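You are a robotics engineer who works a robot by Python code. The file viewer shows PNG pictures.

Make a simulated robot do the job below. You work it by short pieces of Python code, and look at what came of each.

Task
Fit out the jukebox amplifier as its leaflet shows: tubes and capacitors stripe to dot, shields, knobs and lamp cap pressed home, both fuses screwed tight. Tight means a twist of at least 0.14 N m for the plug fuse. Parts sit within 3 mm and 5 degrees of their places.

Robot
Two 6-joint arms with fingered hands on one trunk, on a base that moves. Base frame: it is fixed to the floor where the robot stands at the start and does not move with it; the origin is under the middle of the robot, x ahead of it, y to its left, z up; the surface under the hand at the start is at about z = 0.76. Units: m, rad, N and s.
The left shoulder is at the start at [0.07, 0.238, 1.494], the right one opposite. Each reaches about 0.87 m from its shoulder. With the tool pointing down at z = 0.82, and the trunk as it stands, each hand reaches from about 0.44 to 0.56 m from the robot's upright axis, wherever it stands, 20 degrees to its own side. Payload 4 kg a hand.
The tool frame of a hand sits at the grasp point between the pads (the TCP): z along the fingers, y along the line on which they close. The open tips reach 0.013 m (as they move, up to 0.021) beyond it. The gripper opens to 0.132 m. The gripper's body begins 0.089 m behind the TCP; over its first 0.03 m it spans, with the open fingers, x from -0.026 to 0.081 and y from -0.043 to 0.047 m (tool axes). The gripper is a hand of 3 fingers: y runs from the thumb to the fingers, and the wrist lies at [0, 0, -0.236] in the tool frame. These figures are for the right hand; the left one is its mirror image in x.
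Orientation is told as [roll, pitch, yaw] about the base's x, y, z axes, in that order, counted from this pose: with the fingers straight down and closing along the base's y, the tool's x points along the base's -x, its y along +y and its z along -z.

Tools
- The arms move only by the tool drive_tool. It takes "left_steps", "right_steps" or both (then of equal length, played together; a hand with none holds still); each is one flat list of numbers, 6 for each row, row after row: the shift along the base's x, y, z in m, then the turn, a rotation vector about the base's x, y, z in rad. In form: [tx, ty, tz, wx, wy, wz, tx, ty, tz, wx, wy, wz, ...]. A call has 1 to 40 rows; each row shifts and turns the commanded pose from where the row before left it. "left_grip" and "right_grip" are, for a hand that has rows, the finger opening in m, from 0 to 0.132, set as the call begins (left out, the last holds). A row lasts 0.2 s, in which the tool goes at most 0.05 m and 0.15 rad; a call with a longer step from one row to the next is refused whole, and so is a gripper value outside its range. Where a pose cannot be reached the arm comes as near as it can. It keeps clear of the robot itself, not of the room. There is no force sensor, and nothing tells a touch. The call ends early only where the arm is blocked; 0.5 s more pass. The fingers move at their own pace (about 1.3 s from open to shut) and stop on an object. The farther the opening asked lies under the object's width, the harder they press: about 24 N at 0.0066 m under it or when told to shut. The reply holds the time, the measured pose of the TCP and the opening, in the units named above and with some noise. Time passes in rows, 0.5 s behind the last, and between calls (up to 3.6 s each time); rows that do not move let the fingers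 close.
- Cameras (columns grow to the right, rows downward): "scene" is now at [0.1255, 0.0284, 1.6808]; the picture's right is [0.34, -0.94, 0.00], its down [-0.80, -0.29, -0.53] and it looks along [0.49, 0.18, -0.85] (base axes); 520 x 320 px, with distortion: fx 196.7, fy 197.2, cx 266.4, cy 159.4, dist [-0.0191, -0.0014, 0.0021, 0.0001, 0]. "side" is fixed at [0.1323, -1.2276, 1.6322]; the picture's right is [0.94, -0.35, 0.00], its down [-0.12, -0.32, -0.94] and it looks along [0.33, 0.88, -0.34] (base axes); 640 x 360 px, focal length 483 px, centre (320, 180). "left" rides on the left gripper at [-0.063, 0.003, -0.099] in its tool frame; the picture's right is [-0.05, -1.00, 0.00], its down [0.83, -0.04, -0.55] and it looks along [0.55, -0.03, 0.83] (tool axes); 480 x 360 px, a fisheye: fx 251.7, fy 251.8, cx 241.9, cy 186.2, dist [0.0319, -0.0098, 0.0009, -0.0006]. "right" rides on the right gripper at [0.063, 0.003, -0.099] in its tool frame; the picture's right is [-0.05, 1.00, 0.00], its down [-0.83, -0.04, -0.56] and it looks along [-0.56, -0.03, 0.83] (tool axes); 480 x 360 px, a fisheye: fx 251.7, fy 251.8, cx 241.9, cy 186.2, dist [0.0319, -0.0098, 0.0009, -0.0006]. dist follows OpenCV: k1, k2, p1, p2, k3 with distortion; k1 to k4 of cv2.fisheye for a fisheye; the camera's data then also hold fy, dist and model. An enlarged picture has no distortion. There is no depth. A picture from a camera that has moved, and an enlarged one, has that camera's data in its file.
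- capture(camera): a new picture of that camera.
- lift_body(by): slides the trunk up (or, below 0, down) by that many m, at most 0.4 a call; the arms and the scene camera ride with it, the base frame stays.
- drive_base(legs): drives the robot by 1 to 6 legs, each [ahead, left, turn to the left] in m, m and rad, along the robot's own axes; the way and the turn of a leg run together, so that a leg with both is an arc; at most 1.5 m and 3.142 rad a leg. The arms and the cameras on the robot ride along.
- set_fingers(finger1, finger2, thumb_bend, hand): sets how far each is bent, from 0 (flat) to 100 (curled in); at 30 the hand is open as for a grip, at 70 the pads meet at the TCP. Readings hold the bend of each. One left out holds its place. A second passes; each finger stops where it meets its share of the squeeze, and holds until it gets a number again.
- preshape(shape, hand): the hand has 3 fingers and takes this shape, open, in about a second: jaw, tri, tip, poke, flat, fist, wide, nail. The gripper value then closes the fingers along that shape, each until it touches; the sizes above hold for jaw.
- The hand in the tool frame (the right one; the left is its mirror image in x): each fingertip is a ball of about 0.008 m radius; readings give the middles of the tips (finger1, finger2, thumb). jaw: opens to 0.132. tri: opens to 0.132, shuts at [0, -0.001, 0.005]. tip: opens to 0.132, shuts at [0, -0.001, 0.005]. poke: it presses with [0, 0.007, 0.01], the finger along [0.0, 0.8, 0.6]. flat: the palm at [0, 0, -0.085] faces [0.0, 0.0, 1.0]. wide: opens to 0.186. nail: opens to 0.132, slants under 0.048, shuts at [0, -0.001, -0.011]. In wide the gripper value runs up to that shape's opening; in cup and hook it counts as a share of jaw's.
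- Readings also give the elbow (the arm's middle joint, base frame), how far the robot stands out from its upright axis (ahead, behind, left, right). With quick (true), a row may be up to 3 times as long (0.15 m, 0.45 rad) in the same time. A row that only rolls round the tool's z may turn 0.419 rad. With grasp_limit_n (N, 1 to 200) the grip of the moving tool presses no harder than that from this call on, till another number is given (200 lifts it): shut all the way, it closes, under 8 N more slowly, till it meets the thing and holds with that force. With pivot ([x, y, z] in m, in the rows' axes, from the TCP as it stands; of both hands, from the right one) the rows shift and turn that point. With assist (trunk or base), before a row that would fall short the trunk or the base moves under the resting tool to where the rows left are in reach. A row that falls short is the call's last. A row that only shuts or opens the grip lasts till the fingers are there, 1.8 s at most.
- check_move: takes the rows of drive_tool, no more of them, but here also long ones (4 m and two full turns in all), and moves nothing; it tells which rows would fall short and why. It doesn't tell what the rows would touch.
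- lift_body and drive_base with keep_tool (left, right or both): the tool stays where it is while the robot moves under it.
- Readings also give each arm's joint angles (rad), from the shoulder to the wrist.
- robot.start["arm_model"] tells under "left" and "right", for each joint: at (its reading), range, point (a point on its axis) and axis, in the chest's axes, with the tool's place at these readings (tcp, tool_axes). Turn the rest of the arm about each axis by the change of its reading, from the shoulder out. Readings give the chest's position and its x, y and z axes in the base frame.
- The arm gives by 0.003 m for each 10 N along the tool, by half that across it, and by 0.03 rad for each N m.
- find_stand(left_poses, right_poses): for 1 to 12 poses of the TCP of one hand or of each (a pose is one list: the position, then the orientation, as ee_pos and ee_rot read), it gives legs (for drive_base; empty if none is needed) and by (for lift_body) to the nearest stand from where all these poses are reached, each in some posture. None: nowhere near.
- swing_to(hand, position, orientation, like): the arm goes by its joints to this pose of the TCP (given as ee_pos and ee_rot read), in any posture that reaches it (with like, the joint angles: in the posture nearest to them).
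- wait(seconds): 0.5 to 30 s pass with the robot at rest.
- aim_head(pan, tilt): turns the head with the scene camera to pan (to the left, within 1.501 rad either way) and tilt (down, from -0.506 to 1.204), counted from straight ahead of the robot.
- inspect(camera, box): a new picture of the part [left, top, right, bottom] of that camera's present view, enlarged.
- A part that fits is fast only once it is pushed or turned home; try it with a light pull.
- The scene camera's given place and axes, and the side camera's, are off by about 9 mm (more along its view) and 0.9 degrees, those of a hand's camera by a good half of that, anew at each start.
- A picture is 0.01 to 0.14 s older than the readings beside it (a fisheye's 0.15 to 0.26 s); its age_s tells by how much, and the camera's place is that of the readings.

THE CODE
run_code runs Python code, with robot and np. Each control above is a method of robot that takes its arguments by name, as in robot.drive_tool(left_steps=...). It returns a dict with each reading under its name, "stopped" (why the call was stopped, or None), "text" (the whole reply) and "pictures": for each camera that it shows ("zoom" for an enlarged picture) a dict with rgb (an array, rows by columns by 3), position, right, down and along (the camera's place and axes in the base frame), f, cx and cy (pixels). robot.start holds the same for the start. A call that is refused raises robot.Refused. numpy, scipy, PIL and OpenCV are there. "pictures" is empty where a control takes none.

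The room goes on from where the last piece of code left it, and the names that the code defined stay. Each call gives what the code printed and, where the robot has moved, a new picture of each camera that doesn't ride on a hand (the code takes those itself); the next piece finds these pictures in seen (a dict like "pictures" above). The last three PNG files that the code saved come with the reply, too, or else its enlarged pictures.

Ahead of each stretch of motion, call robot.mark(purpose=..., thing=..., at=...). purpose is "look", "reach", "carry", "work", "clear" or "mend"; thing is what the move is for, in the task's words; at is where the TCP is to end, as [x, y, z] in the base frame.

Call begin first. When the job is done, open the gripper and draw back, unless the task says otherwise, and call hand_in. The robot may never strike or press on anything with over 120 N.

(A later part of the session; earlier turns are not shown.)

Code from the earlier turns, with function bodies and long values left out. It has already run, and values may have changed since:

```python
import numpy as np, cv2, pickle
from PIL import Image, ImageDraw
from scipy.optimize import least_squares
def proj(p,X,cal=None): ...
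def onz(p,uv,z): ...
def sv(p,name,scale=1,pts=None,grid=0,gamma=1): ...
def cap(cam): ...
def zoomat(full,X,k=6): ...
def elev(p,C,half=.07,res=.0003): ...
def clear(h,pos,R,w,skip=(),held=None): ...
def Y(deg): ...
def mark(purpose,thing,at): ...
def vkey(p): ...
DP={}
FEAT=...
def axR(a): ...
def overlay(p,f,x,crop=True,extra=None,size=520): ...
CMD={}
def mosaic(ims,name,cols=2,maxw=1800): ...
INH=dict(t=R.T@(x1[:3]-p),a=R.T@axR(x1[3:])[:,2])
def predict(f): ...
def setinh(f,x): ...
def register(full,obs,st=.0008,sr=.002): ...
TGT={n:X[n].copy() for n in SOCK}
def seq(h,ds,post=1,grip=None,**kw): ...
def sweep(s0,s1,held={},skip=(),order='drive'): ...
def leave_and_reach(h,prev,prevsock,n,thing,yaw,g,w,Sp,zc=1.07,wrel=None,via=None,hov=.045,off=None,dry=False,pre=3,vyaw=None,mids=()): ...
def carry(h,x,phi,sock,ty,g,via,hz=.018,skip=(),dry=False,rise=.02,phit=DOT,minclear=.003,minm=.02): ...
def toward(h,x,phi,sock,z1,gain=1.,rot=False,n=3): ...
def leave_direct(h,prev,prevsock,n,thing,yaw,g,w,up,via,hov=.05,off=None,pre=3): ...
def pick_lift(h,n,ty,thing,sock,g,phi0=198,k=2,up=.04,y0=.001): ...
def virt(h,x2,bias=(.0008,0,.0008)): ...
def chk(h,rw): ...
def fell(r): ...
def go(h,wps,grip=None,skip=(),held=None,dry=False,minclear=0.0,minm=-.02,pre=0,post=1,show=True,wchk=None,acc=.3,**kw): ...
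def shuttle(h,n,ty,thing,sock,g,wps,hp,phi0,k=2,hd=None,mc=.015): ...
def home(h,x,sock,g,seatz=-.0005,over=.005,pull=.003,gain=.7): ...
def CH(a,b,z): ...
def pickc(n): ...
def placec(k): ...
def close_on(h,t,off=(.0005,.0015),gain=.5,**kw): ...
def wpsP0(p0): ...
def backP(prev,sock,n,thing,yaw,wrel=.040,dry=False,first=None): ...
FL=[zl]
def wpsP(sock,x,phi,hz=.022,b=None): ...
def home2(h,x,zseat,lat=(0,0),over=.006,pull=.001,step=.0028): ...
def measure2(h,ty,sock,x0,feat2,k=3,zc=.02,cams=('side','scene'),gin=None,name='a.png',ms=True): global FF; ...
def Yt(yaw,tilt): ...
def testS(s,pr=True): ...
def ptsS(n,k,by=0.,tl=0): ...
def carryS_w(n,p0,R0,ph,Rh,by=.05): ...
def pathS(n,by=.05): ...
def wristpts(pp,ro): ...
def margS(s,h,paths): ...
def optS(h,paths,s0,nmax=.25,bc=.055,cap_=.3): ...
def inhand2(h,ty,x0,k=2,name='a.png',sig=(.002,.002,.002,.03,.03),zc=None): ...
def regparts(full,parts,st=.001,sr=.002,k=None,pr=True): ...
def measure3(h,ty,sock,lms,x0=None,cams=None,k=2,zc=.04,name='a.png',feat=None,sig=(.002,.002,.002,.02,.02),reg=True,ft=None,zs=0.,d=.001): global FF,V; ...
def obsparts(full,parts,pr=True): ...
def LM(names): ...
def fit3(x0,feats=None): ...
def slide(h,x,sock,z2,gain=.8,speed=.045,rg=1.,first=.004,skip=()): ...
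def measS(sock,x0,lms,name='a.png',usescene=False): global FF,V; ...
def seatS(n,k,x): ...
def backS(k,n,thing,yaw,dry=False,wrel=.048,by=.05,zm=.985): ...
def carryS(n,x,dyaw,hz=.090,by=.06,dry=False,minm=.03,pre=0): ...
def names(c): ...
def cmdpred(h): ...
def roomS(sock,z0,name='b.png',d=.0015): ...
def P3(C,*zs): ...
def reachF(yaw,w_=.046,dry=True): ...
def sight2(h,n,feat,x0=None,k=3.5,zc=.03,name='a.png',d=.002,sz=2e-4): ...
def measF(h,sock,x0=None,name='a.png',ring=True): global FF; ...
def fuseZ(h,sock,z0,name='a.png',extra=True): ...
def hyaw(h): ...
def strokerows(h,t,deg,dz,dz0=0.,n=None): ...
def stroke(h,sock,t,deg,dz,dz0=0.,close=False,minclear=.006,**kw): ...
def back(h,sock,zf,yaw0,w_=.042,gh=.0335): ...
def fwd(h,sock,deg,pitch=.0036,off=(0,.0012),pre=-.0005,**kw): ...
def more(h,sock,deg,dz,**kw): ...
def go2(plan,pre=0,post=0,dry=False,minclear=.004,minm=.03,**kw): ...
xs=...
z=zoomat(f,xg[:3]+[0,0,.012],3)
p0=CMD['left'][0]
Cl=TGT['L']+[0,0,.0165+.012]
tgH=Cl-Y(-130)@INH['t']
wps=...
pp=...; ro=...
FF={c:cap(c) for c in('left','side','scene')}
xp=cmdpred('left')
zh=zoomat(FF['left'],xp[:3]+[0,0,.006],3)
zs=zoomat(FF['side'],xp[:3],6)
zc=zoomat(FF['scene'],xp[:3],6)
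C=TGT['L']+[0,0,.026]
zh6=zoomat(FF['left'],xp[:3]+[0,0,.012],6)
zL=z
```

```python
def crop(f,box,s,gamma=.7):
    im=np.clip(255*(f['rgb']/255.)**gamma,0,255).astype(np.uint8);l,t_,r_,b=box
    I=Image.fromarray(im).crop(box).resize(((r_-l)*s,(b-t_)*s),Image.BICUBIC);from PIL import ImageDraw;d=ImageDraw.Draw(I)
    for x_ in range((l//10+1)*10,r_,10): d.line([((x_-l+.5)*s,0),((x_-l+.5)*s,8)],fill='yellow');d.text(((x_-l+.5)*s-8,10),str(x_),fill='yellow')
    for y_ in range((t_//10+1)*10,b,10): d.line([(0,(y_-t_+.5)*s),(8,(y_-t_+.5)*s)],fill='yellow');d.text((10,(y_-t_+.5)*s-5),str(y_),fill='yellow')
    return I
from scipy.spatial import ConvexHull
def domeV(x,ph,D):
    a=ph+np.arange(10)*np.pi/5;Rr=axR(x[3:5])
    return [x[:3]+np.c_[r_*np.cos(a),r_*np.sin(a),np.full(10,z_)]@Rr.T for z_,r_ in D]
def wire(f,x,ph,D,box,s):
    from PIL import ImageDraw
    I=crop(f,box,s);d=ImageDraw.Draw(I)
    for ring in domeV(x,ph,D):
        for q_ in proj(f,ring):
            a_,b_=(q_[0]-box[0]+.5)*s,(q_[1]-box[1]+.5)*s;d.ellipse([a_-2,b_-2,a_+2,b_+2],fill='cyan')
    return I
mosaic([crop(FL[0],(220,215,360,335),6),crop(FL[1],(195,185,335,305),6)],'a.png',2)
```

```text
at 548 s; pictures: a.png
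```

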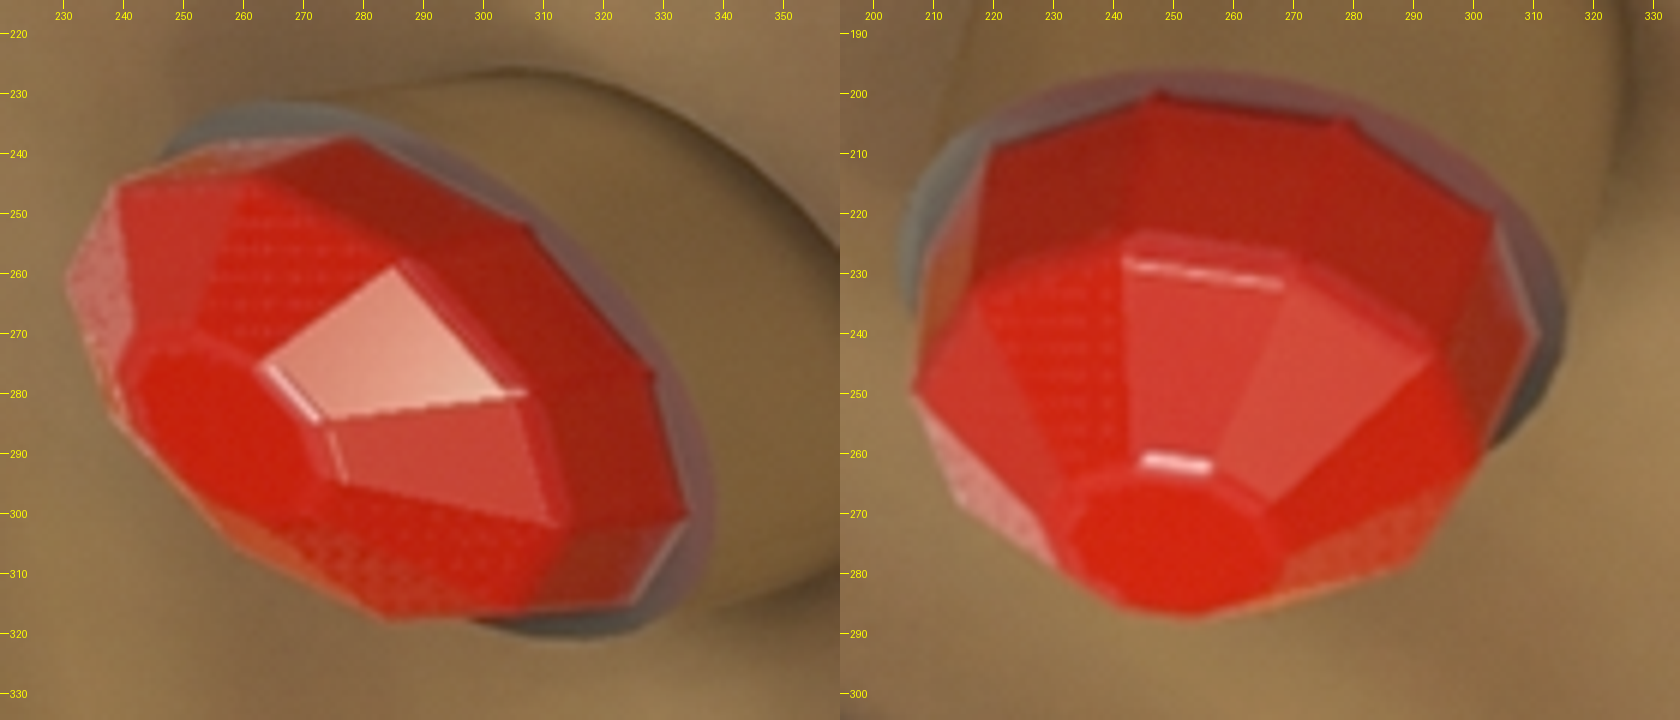

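```python
def pk(pts,box,s,dx=0): return np.array([[box[0]+(a-dx)/s-.5,box[1]+b/s-.5] for a,b in pts])
b0=(220,215);b1=(195,185)
PK0=[pk([(352,137),(528,225),(655,372),(690,515),(635,603)],b0,6),pk([(262,172),(405,255),(520,392),(565,523),(530,612),(388,622),(118,187),(66,280)],b0,6),pk([(265,365),(325,420),(346,485)],b0,6)]
PK1=[pk([(150,148),(320,92),(512,122),(655,215),(700,335)],b1,6),pk([(135,282),(287,245),(448,268),(595,355),(645,462),(575,565),(117,500),(73,390)],b1,6),pk([(302,457),(372,465),(428,505),(232,488)],b1,6)]
def vres(f,x,ph,D,PKs):
    out=[]
    for ring,pp_ in zip(domeV(x,ph,D),PKs):
        if len(pp_)==0: continue
        uv=proj(f,ring);d=pp_[:,None]-uv[None];j=np.linalg.norm(d,axis=2).argmin(1);out.append(d[np.arange(len(j)),j].ravel())
    return np.concatenate(out)
best=None
for ph in np.radians(np.arange(0,36,6)):
    S_=least_squares(lambda w:np.r_[vres(FL[0],xs[0],w[0],w[1:].reshape(3,2),PK0),vres(FL[1],xs[1],w[0],w[1:].reshape(3,2),PK1)],np.r_[ph,.0135,.0112,.02,.0102,.026,.0043],x_scale=[.1]+[.001]*6,loss='soft_l1')
    if best is None or S_.cost<best.cost: best=S_
DOME=best.x[1:].reshape(3,2);print(DOME.round(5),np.sqrt(np.mean(best.fun**2)))
def circ_res(f,x,zc_,rc_,pts):
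    a=np.radians(np.arange(0,360,.5));P=x[:3]+np.c_[rc_*np.cos(a),rc_*np.sin(a),np.full(len(a),zc_)]@axR(x[3:5]).T;uv=proj(f,P);c=uv.mean(0)
    d=np.linalg.norm(pts[:,None]-uv[None],axis=2);j=d.argmin(1);nrm=uv[j]-c;nrm/=np.linalg.norm(nrm,axis=1)[:,None];return ((pts-uv[j])*nrm).sum(1)
def domefit(f,PKs,top,bot,x0):
    best=None
    for ph in np.radians(np.arange(0,36,6)):
        S_=least_squares(lambda w:np.r_[vres(f,w[:5],w[5],DOME,PKs),2*circ_res(f,w[:5],.0135,.012,top),2*circ_res(f,w[:5],.0003,.0119,bot)],np.r_[x0,ph],x_scale=[.001]*3+[.02]*3,loss='soft_l1',f_scale=2,diff_step=None)
        if best is None or S_.cost<best.cost: best=S_
    print('dome',best.x[:3].round(4),np.degrees(best.x[3:]).round(2),'rms',np.sqrt(np.mean(best.fun**2)).round(2));return best.x
s_=1.875
PKh=[pk([(493,290),(648,368)],(0,0),s_),pk([(480,398),(628,468),(660,717),(545,795),(395,802),(260,745),(180,635),(200,502),(315,410)],(0,0),s_),pk([(378,603),(442,605),(498,640),(345,752),(405,776),(475,772)],(0,0),s_)]
w_=domefit(zh6,PKh,pk([(497,267),(565,288),(680,368),(150,478),(151,510)],(0,0),s_),pk([(525,112),(590,128),(680,190),(724,262)],(0,0),s_),xp)
setinh(FF['left'],w_[:5])
mosaic([wire(zh6,w_[:5],w_[5],DOME,(60,40,420,440),2),overlay(zh6,FEAT['Lc'],w_[:5],size=600)],'a.png',2)
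```

```text
[[0.0136 0.011 ]
 [0.0194 0.01  ]
 [0.024  0.0043]] 0.8169811695808479
dome [0.4179 0.0755 0.8611] [1.87 4.03 7.47] rms 1.99
in hand [ 3.22  1.27 15.08] [1.04 4.11]
at 548 s; pictures: a.png
```

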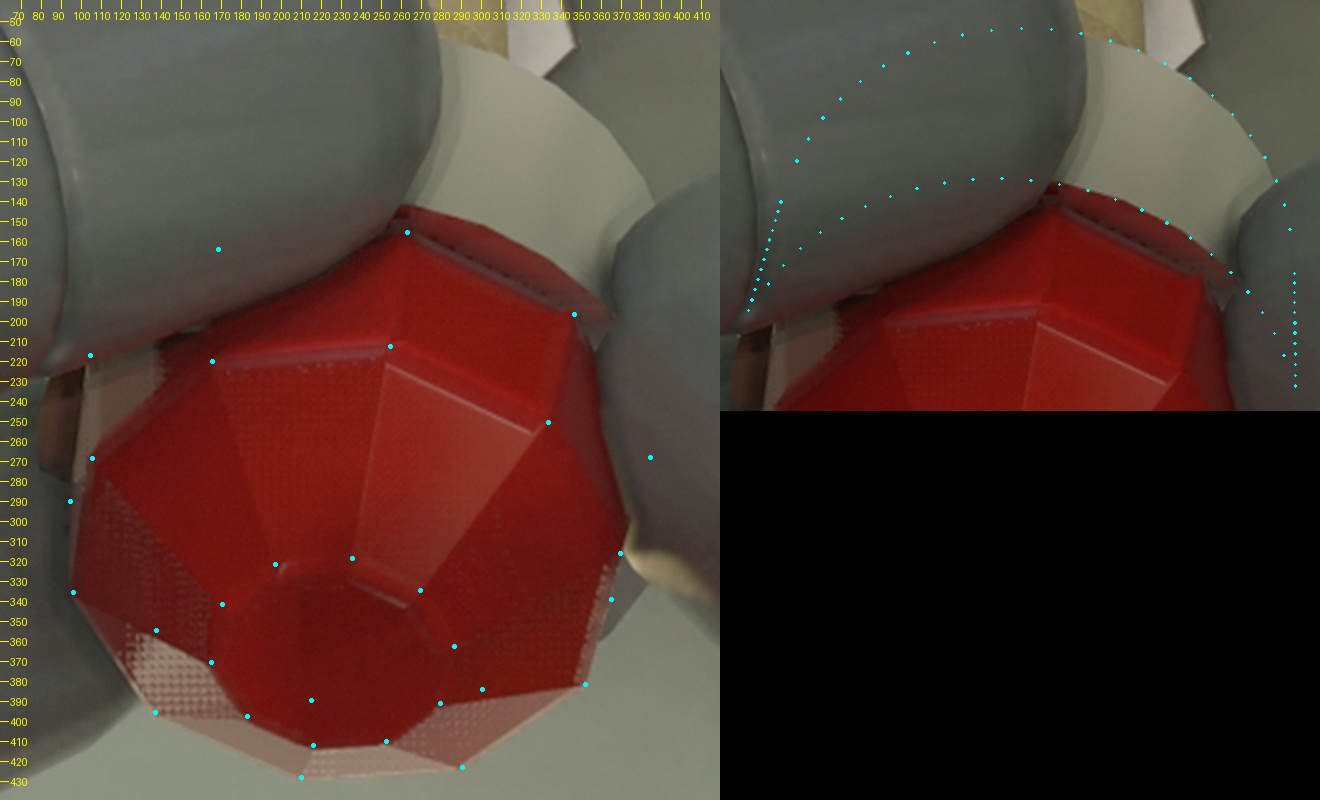

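```python
fh=FF['left'];DP[vkey(fh)]=np.zeros(6)
parts=LM(['K1','K2','O3','O4'])+[('F2',FEAT['Ft'],TGT['F2']+[0,0,-.0187],.036)]
for it in range(2):
    obs,im0=obsparts(fh,parts,pr=it);register(fh,obs,.0015,.002)
tp=pk([(497,267),(565,288),(680,368),(150,478),(151,510)],(0,0),s_);bt=pk([(525,112),(590,128),(680,190),(724,262)],(0,0),s_)
w_=domefit(zh6,PKh,tp,bt,w_[:5]);print('OFF',((w_[:3]-TGT['L'])*1000).round(2))
# post model drawn in the hand and side views
from PIL import ImageDraw
def rings(f,I,box,s,C,zr,col='yellow',n=48):
    d=ImageDraw.Draw(I);a=np.arange(n)*2*np.pi/n
    for z_,r_ in zr:
        for q_ in proj(f,C[:3]+np.c_[r_*np.cos(a),r_*np.sin(a),np.full(n,z_)]@axR(C[3:5] if len(C)>3 else np.zeros(2)).T):
            a_,b_=(q_[0]-box[0]+.5)*s,(q_[1]-box[1]+.5)*s;d.ellipse([a_-1,b_-1,a_+1,b_+1],fill=col)
    return I
def boxat(f,P,hw): q_=proj(f,P)[0].round().astype(int);return (q_[0]-hw,q_[1]-hw,q_[0]+hw,q_[1]+hw)
bs=boxat(zs,TGT['L']+[0,0,.028],60);bc_=boxat(zc,TGT['L']+[0,0,.028],35);bh=boxat(zh,TGT['L']+[0,0,.004],50)
PR=[(.004,.006),(.0165,.005)]
mosaic([rings(zs,rings(zs,wire(zs,w_[:5],w_[5],DOME,bs,6),bs,6,TGT['L'],PR),bs,6,w_[:5],[(0,.012)],'lime'),rings(zc,wire(zc,w_[:5],w_[5],DOME,bc_,8),bc_,8,TGT['L'],PR),rings(zh,crop(zh,bh,5),bh,5,TGT['L'],[(.004,.006),(.004,.0095)])]+im0,'a.png',3)
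```

```text
reg left 3 [ 0.42 -0.73 -0.79  0.36 -0.3  -1.5 ] rms 1.11
left K1(0.7,-0.1|0.69) O3(-0.3,-0.1|0.44) O4(0.1,-0.0|0.65) F2(0.3,-0.2|0.35)
 reg left 3 [ 0.23 -0.76 -0.53  0.57 -0.15 -1.57] rms 0.61
dome [0.4182 0.0747 0.8607] [1.9  4.01 7.38] rms 1.98
OFF [-0.06 -0.15 30.66]
at 548 s; pictures: a.png
```

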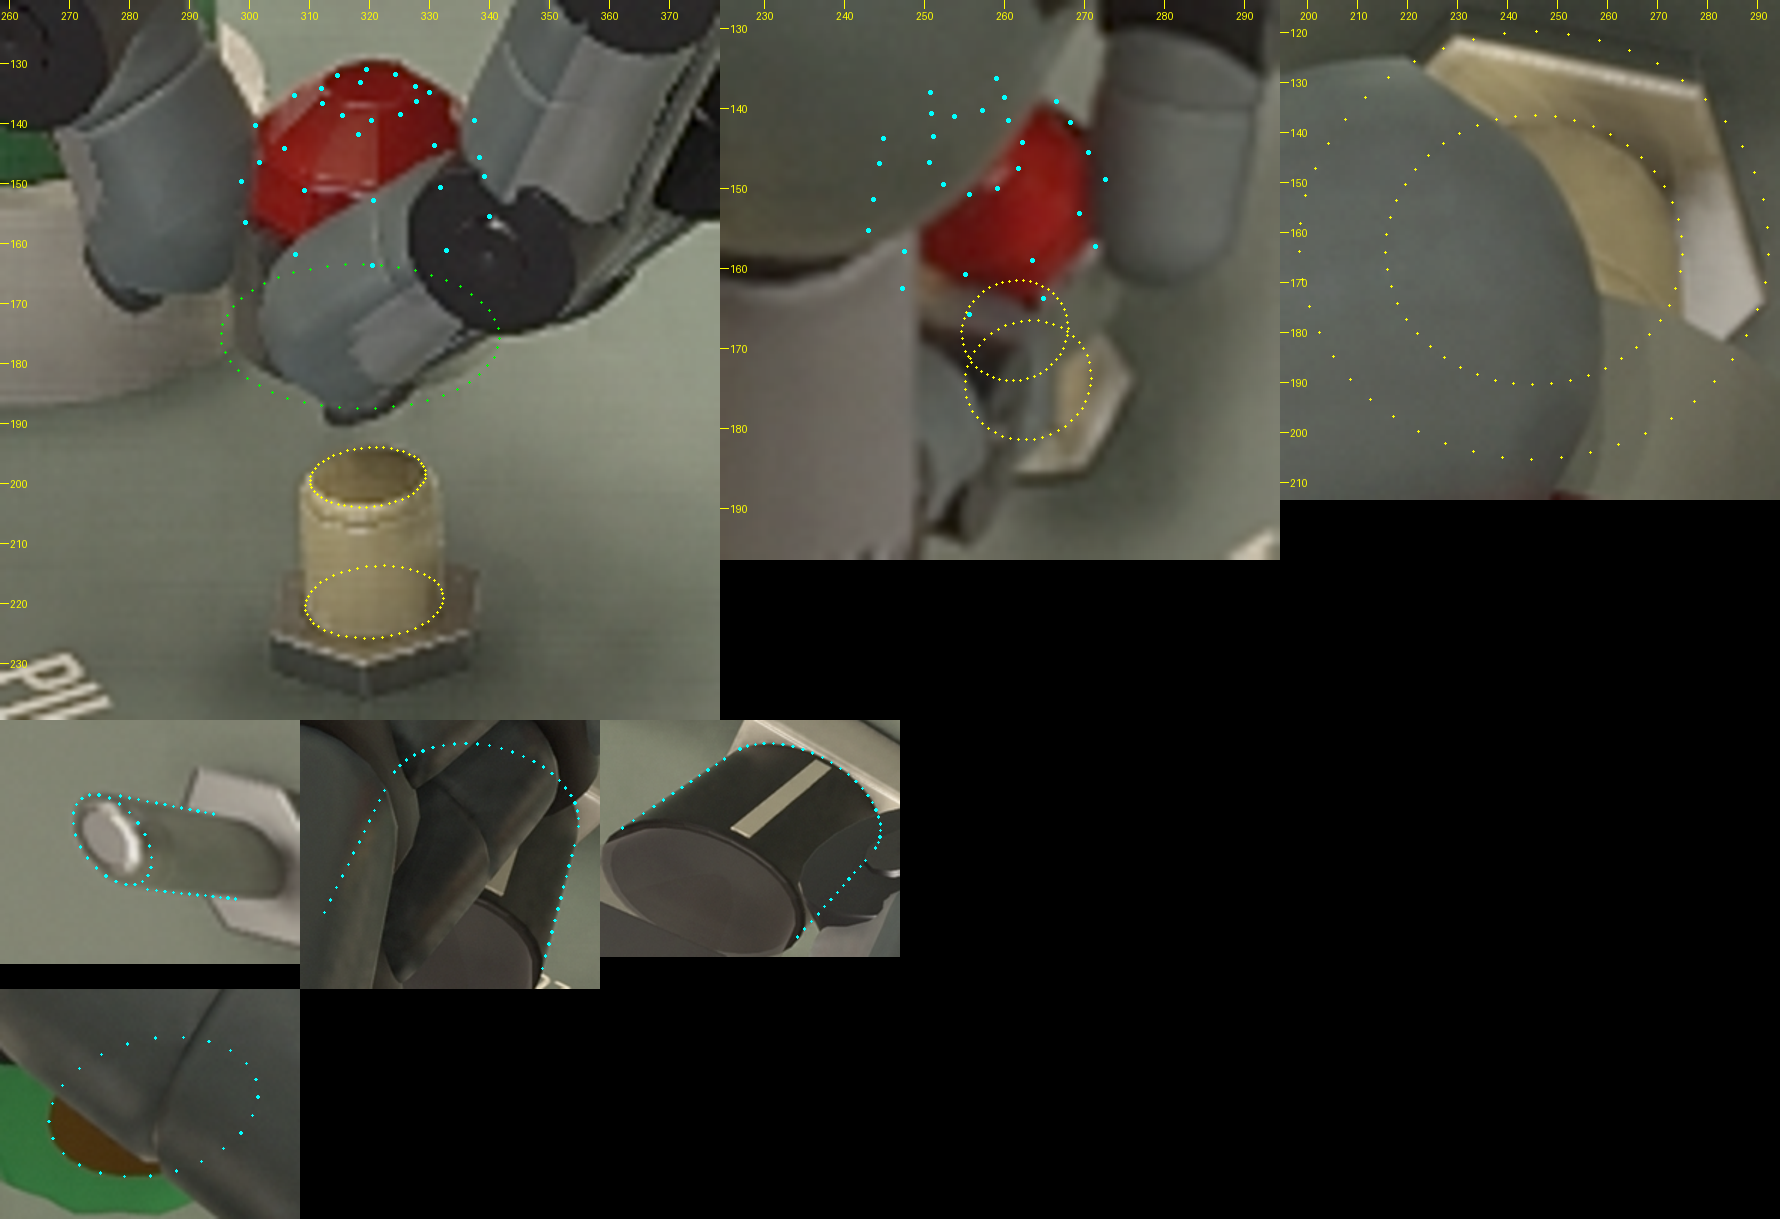

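```python
xc=w_[:5]+[-.0002,-.0002,.0005,0,0]
slide('left',xc,'L',.0185,gain=1.,rg=1.,first=.004)
FF={c:cap(c) for c in('left','side','scene')};fh=FF['left'];DP[vkey(fh)]=np.zeros(6)
parts=LM(['K1','K2','O4'])+[('F2',FEAT['Ft'],TGT['F2']+[0,0,-.0187],.036)]
for it in range(2):
    obs,im0=obsparts(fh,parts,pr=it);register(fh,obs,.0015,.002)
xp=predict(fh);print(((xp[:3]-TGT['L'])*1000).round(2),np.degrees(xp[3:]))
zh6b=zoomat(fh,xp[:3]+[0,0,.012],6);zs=zoomat(FF['side'],xp[:3],6);zc=zoomat(FF['scene'],xp[:3],6)
bs=boxat(zs,TGT['L']+[0,0,.024],50);bc_=boxat(zc,TGT['L']+[0,0,.028],35)
mosaic([wire(zh6b,xp,w_[5],DOME,(0,0,480,480),2),rings(zs,rings(zs,wire(zs,xp,w_[5],DOME,bs,7),bs,7,TGT['L'],PR),bs,7,xp,[(0,.012)],'lime'),wire(zc,xp,w_[5],DOME,bc_,6)]+im0,'a.png',2)
```

```text
t 549.2 left [0.4138 0.0746 0.8642] [   4.07    1.03 -129.66] w 0.014 q [-0.1  -0.06  0.    1.53 -0.09 -1.36  0.07] stand [-0.0247  0.182  -0.753   1.4941]
   tips [[-0.0115, 0.0078, 0.0036], [0.0125, 0.0172, 0.0053], [0.0002, -0.0134, 0.0029]] [70.0, 65.0, 65.0]
   moved mm [ -1.9   0.1 -12.5] err [-1.  -0.7  1.7] rot [0.07 0.23 0.3 ]
 reg left 3 [ 1.31  0.61 -1.57  0.02 -0.72 -0.26] rms 0.57
left K1(0.5,-0.2|0.73) O4(-0.1,0.1|0.67) F2(-0.2,0.0|0.65)
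 reg left 3 [ 1.39  0.55 -1.57  0.41 -0.25 -0.8 ] rms 0.45
[ 1.07  1.7  17.28] [ 0.015 -0.006]
at 549 s; pictures: scene, side, a.png
```

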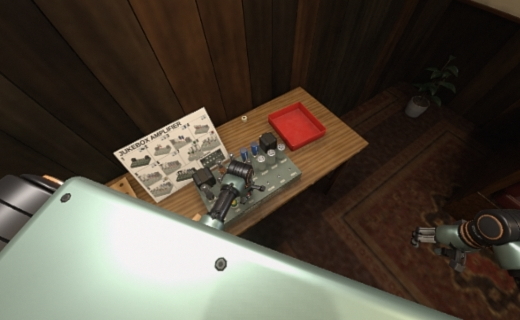

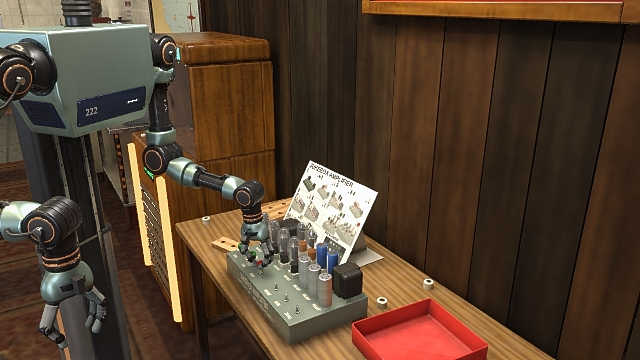

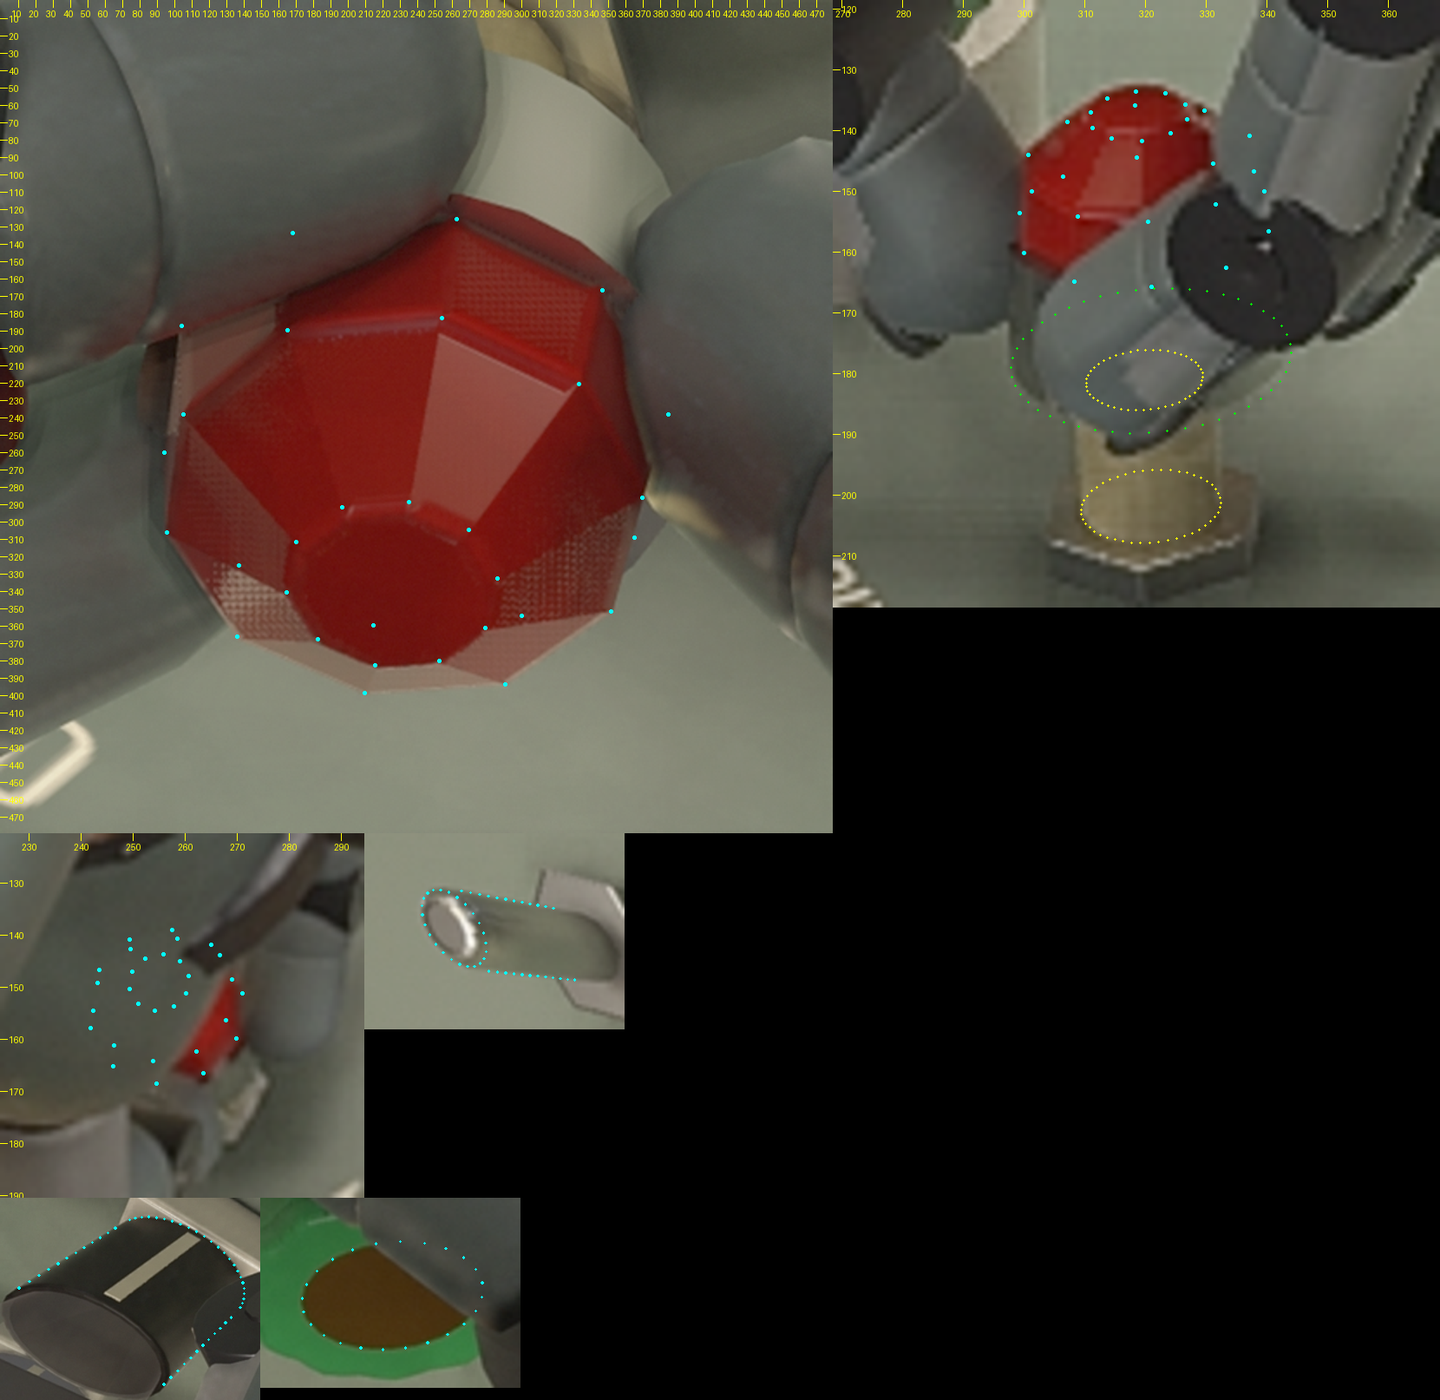

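```python
zhb=zoomat(fh,TGT['L']+[0,0,.004],6);bh2=boxat(zhb,TGT['L']+[0,0,.004],130)
NV=np.array([onz(zh,np.array([[a,b]]),.834) for a,b in [(229,121),(279.5,131),(291.5,173)]]).reshape(-1,3);print(((NV-TGT['L'])*1000).round(2),np.linalg.norm((NV-TGT['L'])[:,:2],axis=1))
I=rings(zhb,crop(zhb,bh2,3),bh2,3,TGT['L'],[(.004,.006),(.004,.0095)]);d=ImageDraw.Draw(I)
for q_ in proj(zhb,NV):
    a_,b_=(q_[0]-bh2[0]+.5)*3,(q_[1]-bh2[1]+.5)*3;d.ellipse([a_-3,b_-3,a_+3,b_+3],fill='red')
mosaic([I,sv(fh,None,2)],'a.png',2)
```

```text
[[-3.03 -9.33  4.  ]
 [-9.69 -1.68  4.  ]
 [-6.33  7.26  4.  ]] [0.0098 0.0098 0.0096]
at 549 s; pictures: a.png
```

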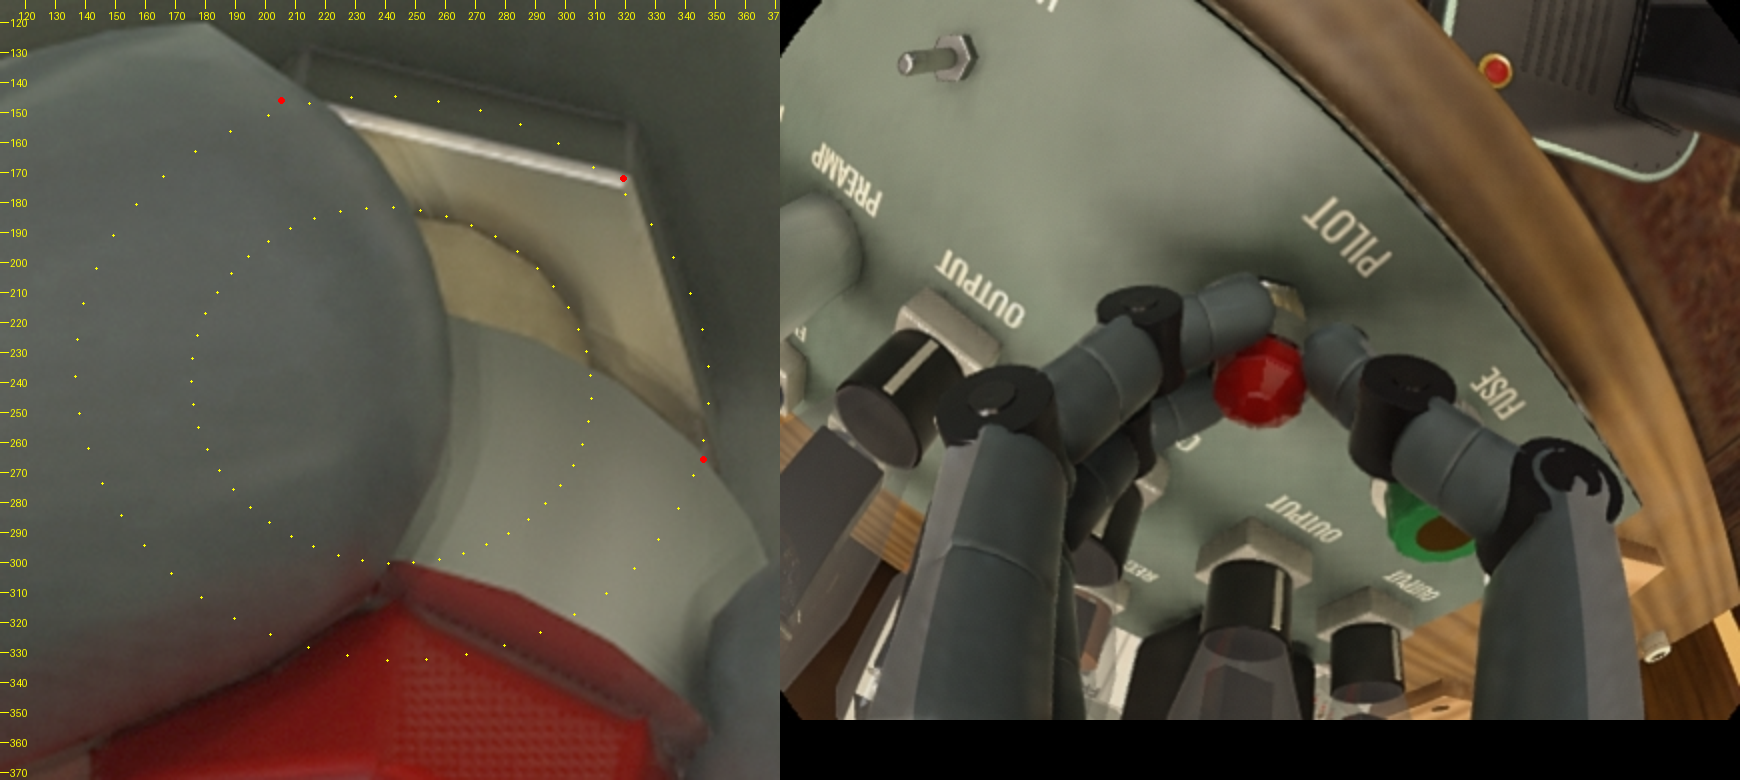

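```python
def lampnow(name='a.png'):
    global FF
    FF={c:cap(c) for c in('left','side','scene')};fh=FF['left'];DP[vkey(fh)]=np.zeros(6)
    parts=LM(['K1','K2','O4'])+[('F2',FEAT['Ft'],TGT['F2']+[0,0,-.0187],.036)]
    for it in range(2):
        obs,im0=obsparts(fh,parts,pr=it);register(fh,obs,.0015,.002)
    xp=predict(fh);print('if unmoved in hand',((xp[:3]-TGT['L'])*1000).round(2),np.degrees(xp[3:]))
    zh_=zoomat(fh,xp[:3]+[0,0,.012],6);zs=zoomat(FF['side'],xp[:3],6)
    bs=boxat(zs,TGT['L']+[0,0,.018],50)
    mosaic([wire(zh_,xp,w_[5],DOME,(0,0,480,480),2),rings(zs,rings(zs,wire(zs,xp,w_[5],DOME,bs,8),bs,8,TGT['L'],PR[:1]),bs,8,xp,[(0,.012)],'lime')],name,2);return xp,zh_,zs
seq('left',[((-.0004,-.0009,-.0005),1),((0,0,-.009),2)],post=1)
xp,zh_,zs=lampnow()
```

```text
t 550.0 left [0.4147 0.0732 0.8533] [   4.07    1.03 -129.66] w 0.0137 q [-0.09 -0.06  0.    1.49 -0.09 -1.33  0.07] stand [-0.0247  0.182  -0.753   1.4941]
   tips [[-0.0115, 0.0078, 0.0036], [0.0125, 0.0172, 0.0053], [0.0002, -0.0134, 0.0029]] [70.0, 65.0, 65.0]
   moved mm [  0.9  -1.4 -10.9] err [ 0.3 -1.2  0.3] rot [0.07 0.23 0.3 ]
 reg left 2 [ 0.67 -0.36  0.49 -0.18 -0.06  0.11] rms 0.16
left K1(-0.2,0.1|0.52) O4(-1.5,0.1|0.43) F2(0.7,0.2|0.30)
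 reg left 2 [ 0.78 -0.3   1.08  0.24 -0.82 -0.65] rms 0.56
if unmoved in hand [0.05 0.4  8.78] [ 0.0672 -0.0297]
at 550 s; pictures: scene, side, a.png
```

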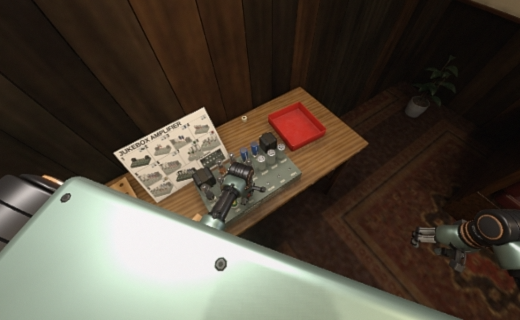

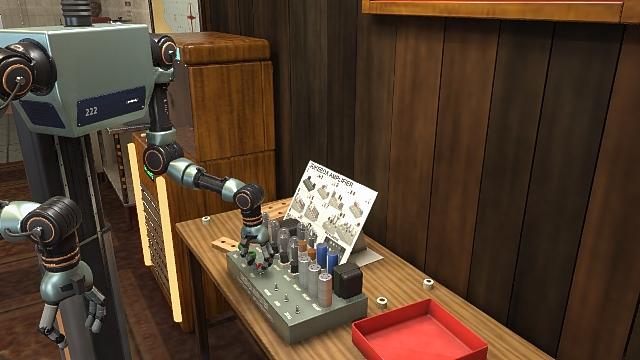

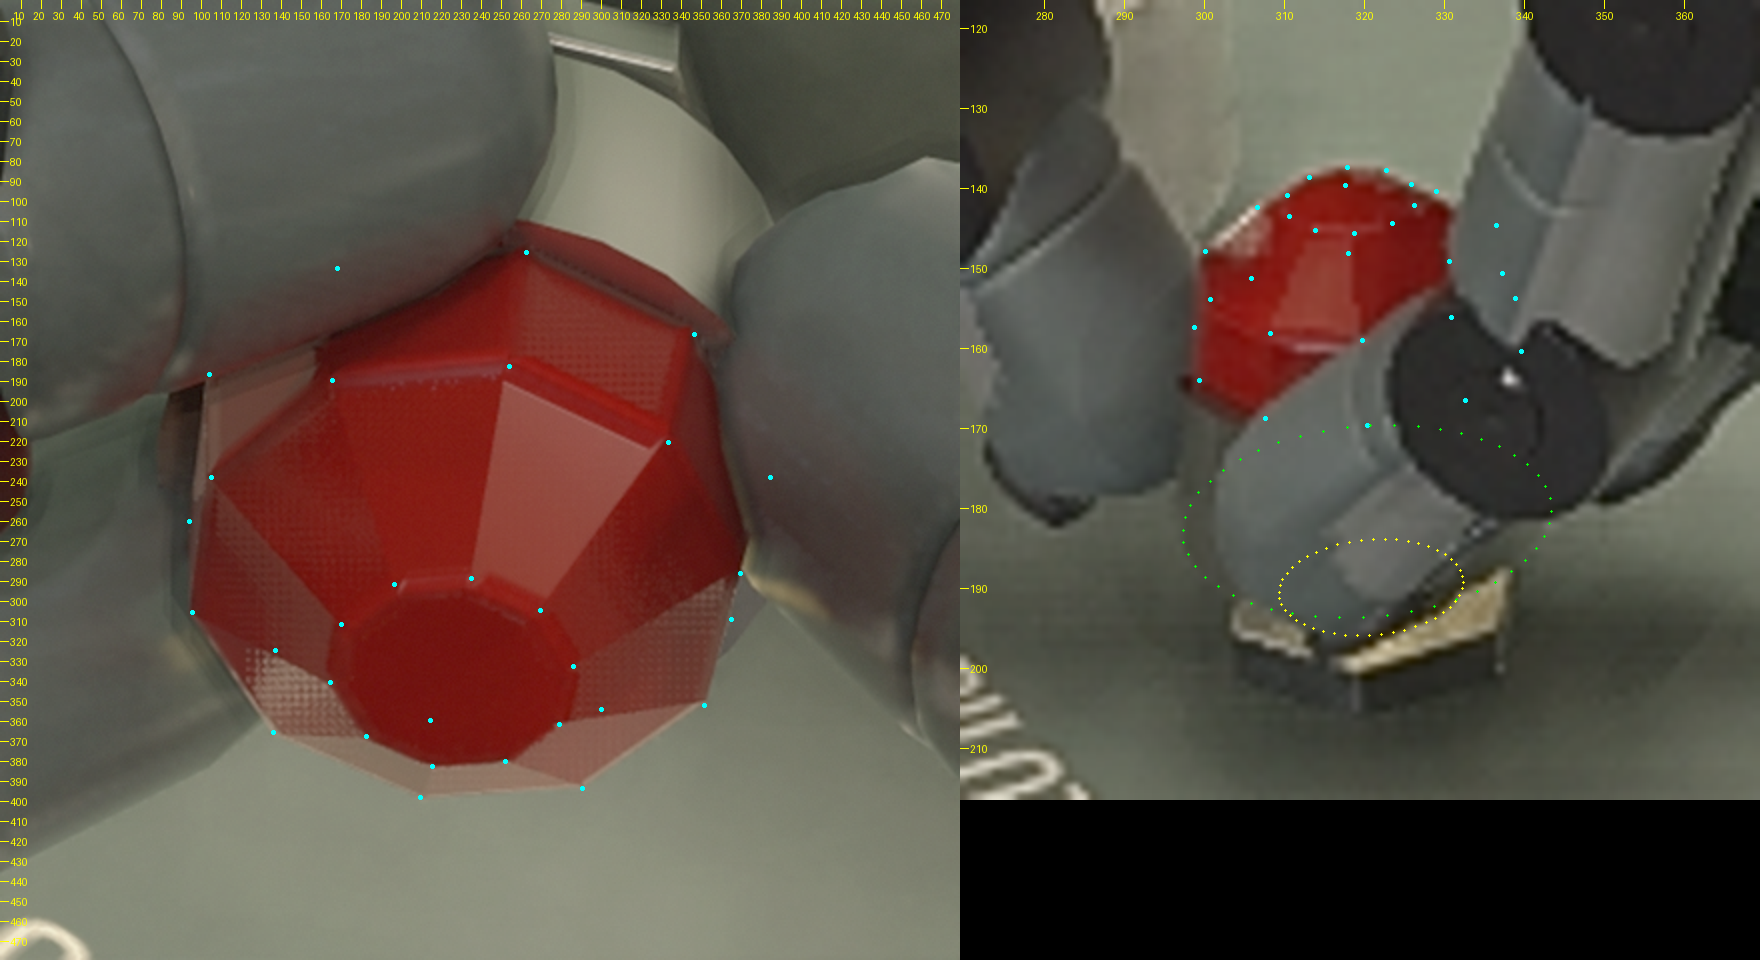

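```python
mark('work','lamp cap',CMD['left'][0]-[0,0,.0045])
zc0=CMD['left'][0][2]
seq('left',[((0,0,-.0105),4),((0,0,0),1)],post=0)
xp,zh_,zs=lampnow()
```

```text
t 551.2 left [0.4144 0.0731 0.8471] [   4.35    1.2  -129.77] w 0.0143 q [-0.08 -0.06  0.    1.46 -0.08 -1.3   0.07] stand [-0.0247  0.182  -0.753   1.4947]
   tips [[-0.0115, 0.0078, 0.0036], [0.0125, 0.0172, 0.0053], [0.0002, -0.0134, 0.0029]] [70.0, 65.0, 65.0]
   moved mm [-0.3 -0.1 -6.2] err [ 0.  -1.3  4.6] rot [ 0.02 -0.1   0.18]
 reg left 3 [ 1.33  0.35 -0.36  0.54 -0.54 -0.95] rms 0.61
left K1(0.6,-0.3|0.68) O4(-0.1,0.0|0.71) F2(-0.1,-0.0|0.90)
 reg left 3 [ 1.34  0.36 -0.37  0.58 -0.39 -1.01] rms 0.51
if unmoved in hand [0.29 0.57 2.17] [-0.0292 -0.2744]
at 551 s; pictures: scene, side, a.png
```

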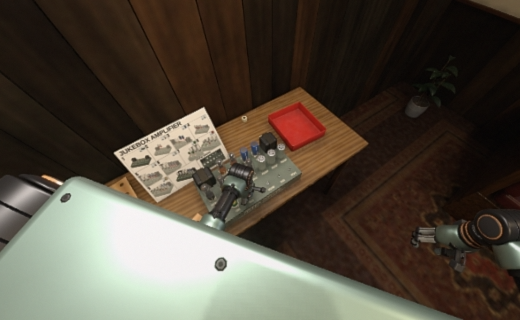

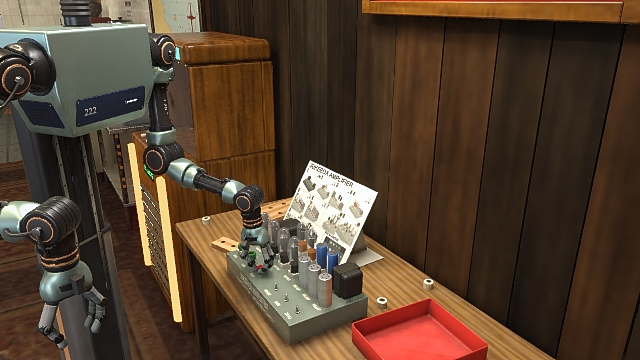

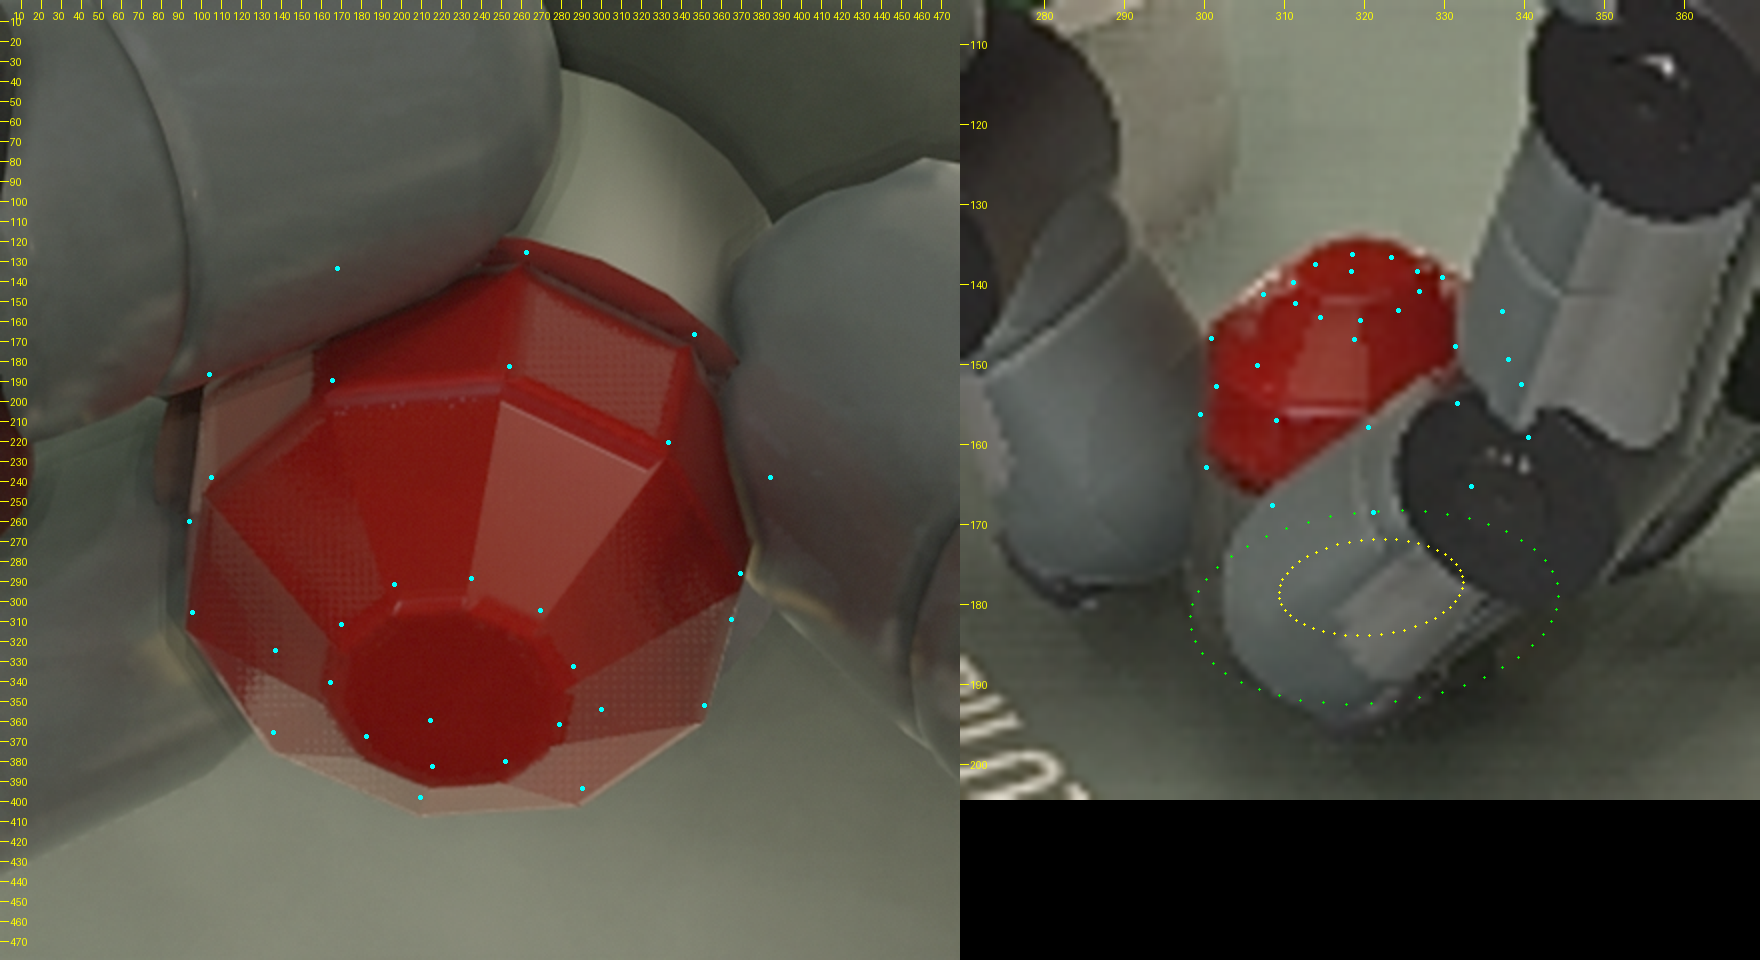

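```python
zs_press=zs
seq('left',[((0,0,-.0035),2),((0,0,0),1),((0,0,.009),3)],post=1)
xp,zh_,zs=lampnow()
def domeside(zs_):
    im=zs_['rgb'].astype(float);m=(im[...,0]>1.8*im[...,1])&(im[...,0]>60);b=boxat(zs_,TGT['L']+[0,0,.026],25);sub=np.clip((im[...,0]-im[...,1]-15)/60,0,1)[b[1]:b[3],b[0]:b[2]]
    c=proj(zs_,TGT['L']+[0,0,.028])[0];cols=range(int(round(c[0]))-5-b[0],int(round(c[0]))+6-b[0]);top=np.mean([b[1]+25-sub[:25,k].sum()-.5 for k in cols])
    far=proj(zs_,TGT['L']+[0,0,.028]+.0043*np.array([.21,.98,0]))[0][1];ppm=c[1]-proj(zs_,TGT['L']+[0,0,.029])[0][1]
    return 4+(far-top)/ppm
print('cap base above chassis, mm: pressed',domeside(zs_press),'pulled',domeside(zs))
```

```text
t 552.7 left [0.414  0.0749 0.8459] [   4.01    1.09 -129.66] w 0.0152 q [-0.08 -0.06  0.    1.46 -0.09 -1.31  0.08] stand [-0.0247  0.182  -0.753   1.4943]
   tips [[-0.0122, 0.0074, 0.0032], [0.0125, 0.0172, 0.0053], [-0.0006, -0.0141, 0.0022]] [71.0, 65.0, 65.0]
   moved mm [-0.4  1.8 -1.2] err [-0.4  0.5 -2.1] rot [0.15 0.23 0.3 ]
 reg left 3 [ 0.19  0.74 -0.39 -1.29  0.08  2.69] rms 1.69
left K1(-0.3,0.1|0.46) O4(0.2,-0.3|0.71) F2(0.1,0.2|0.98)
 reg left 3 [ 0.15  0.9  -0.51 -0.99 -0.01  1.96] rms 0.59
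if unmoved in hand [-0.57 -0.02  1.75] [0.0705 0.0356]
cap base above chassis, mm: pressed 3.3502989034582713 pulled 3.417171390762758
at 553 s; pictures: scene, side, a.png
```

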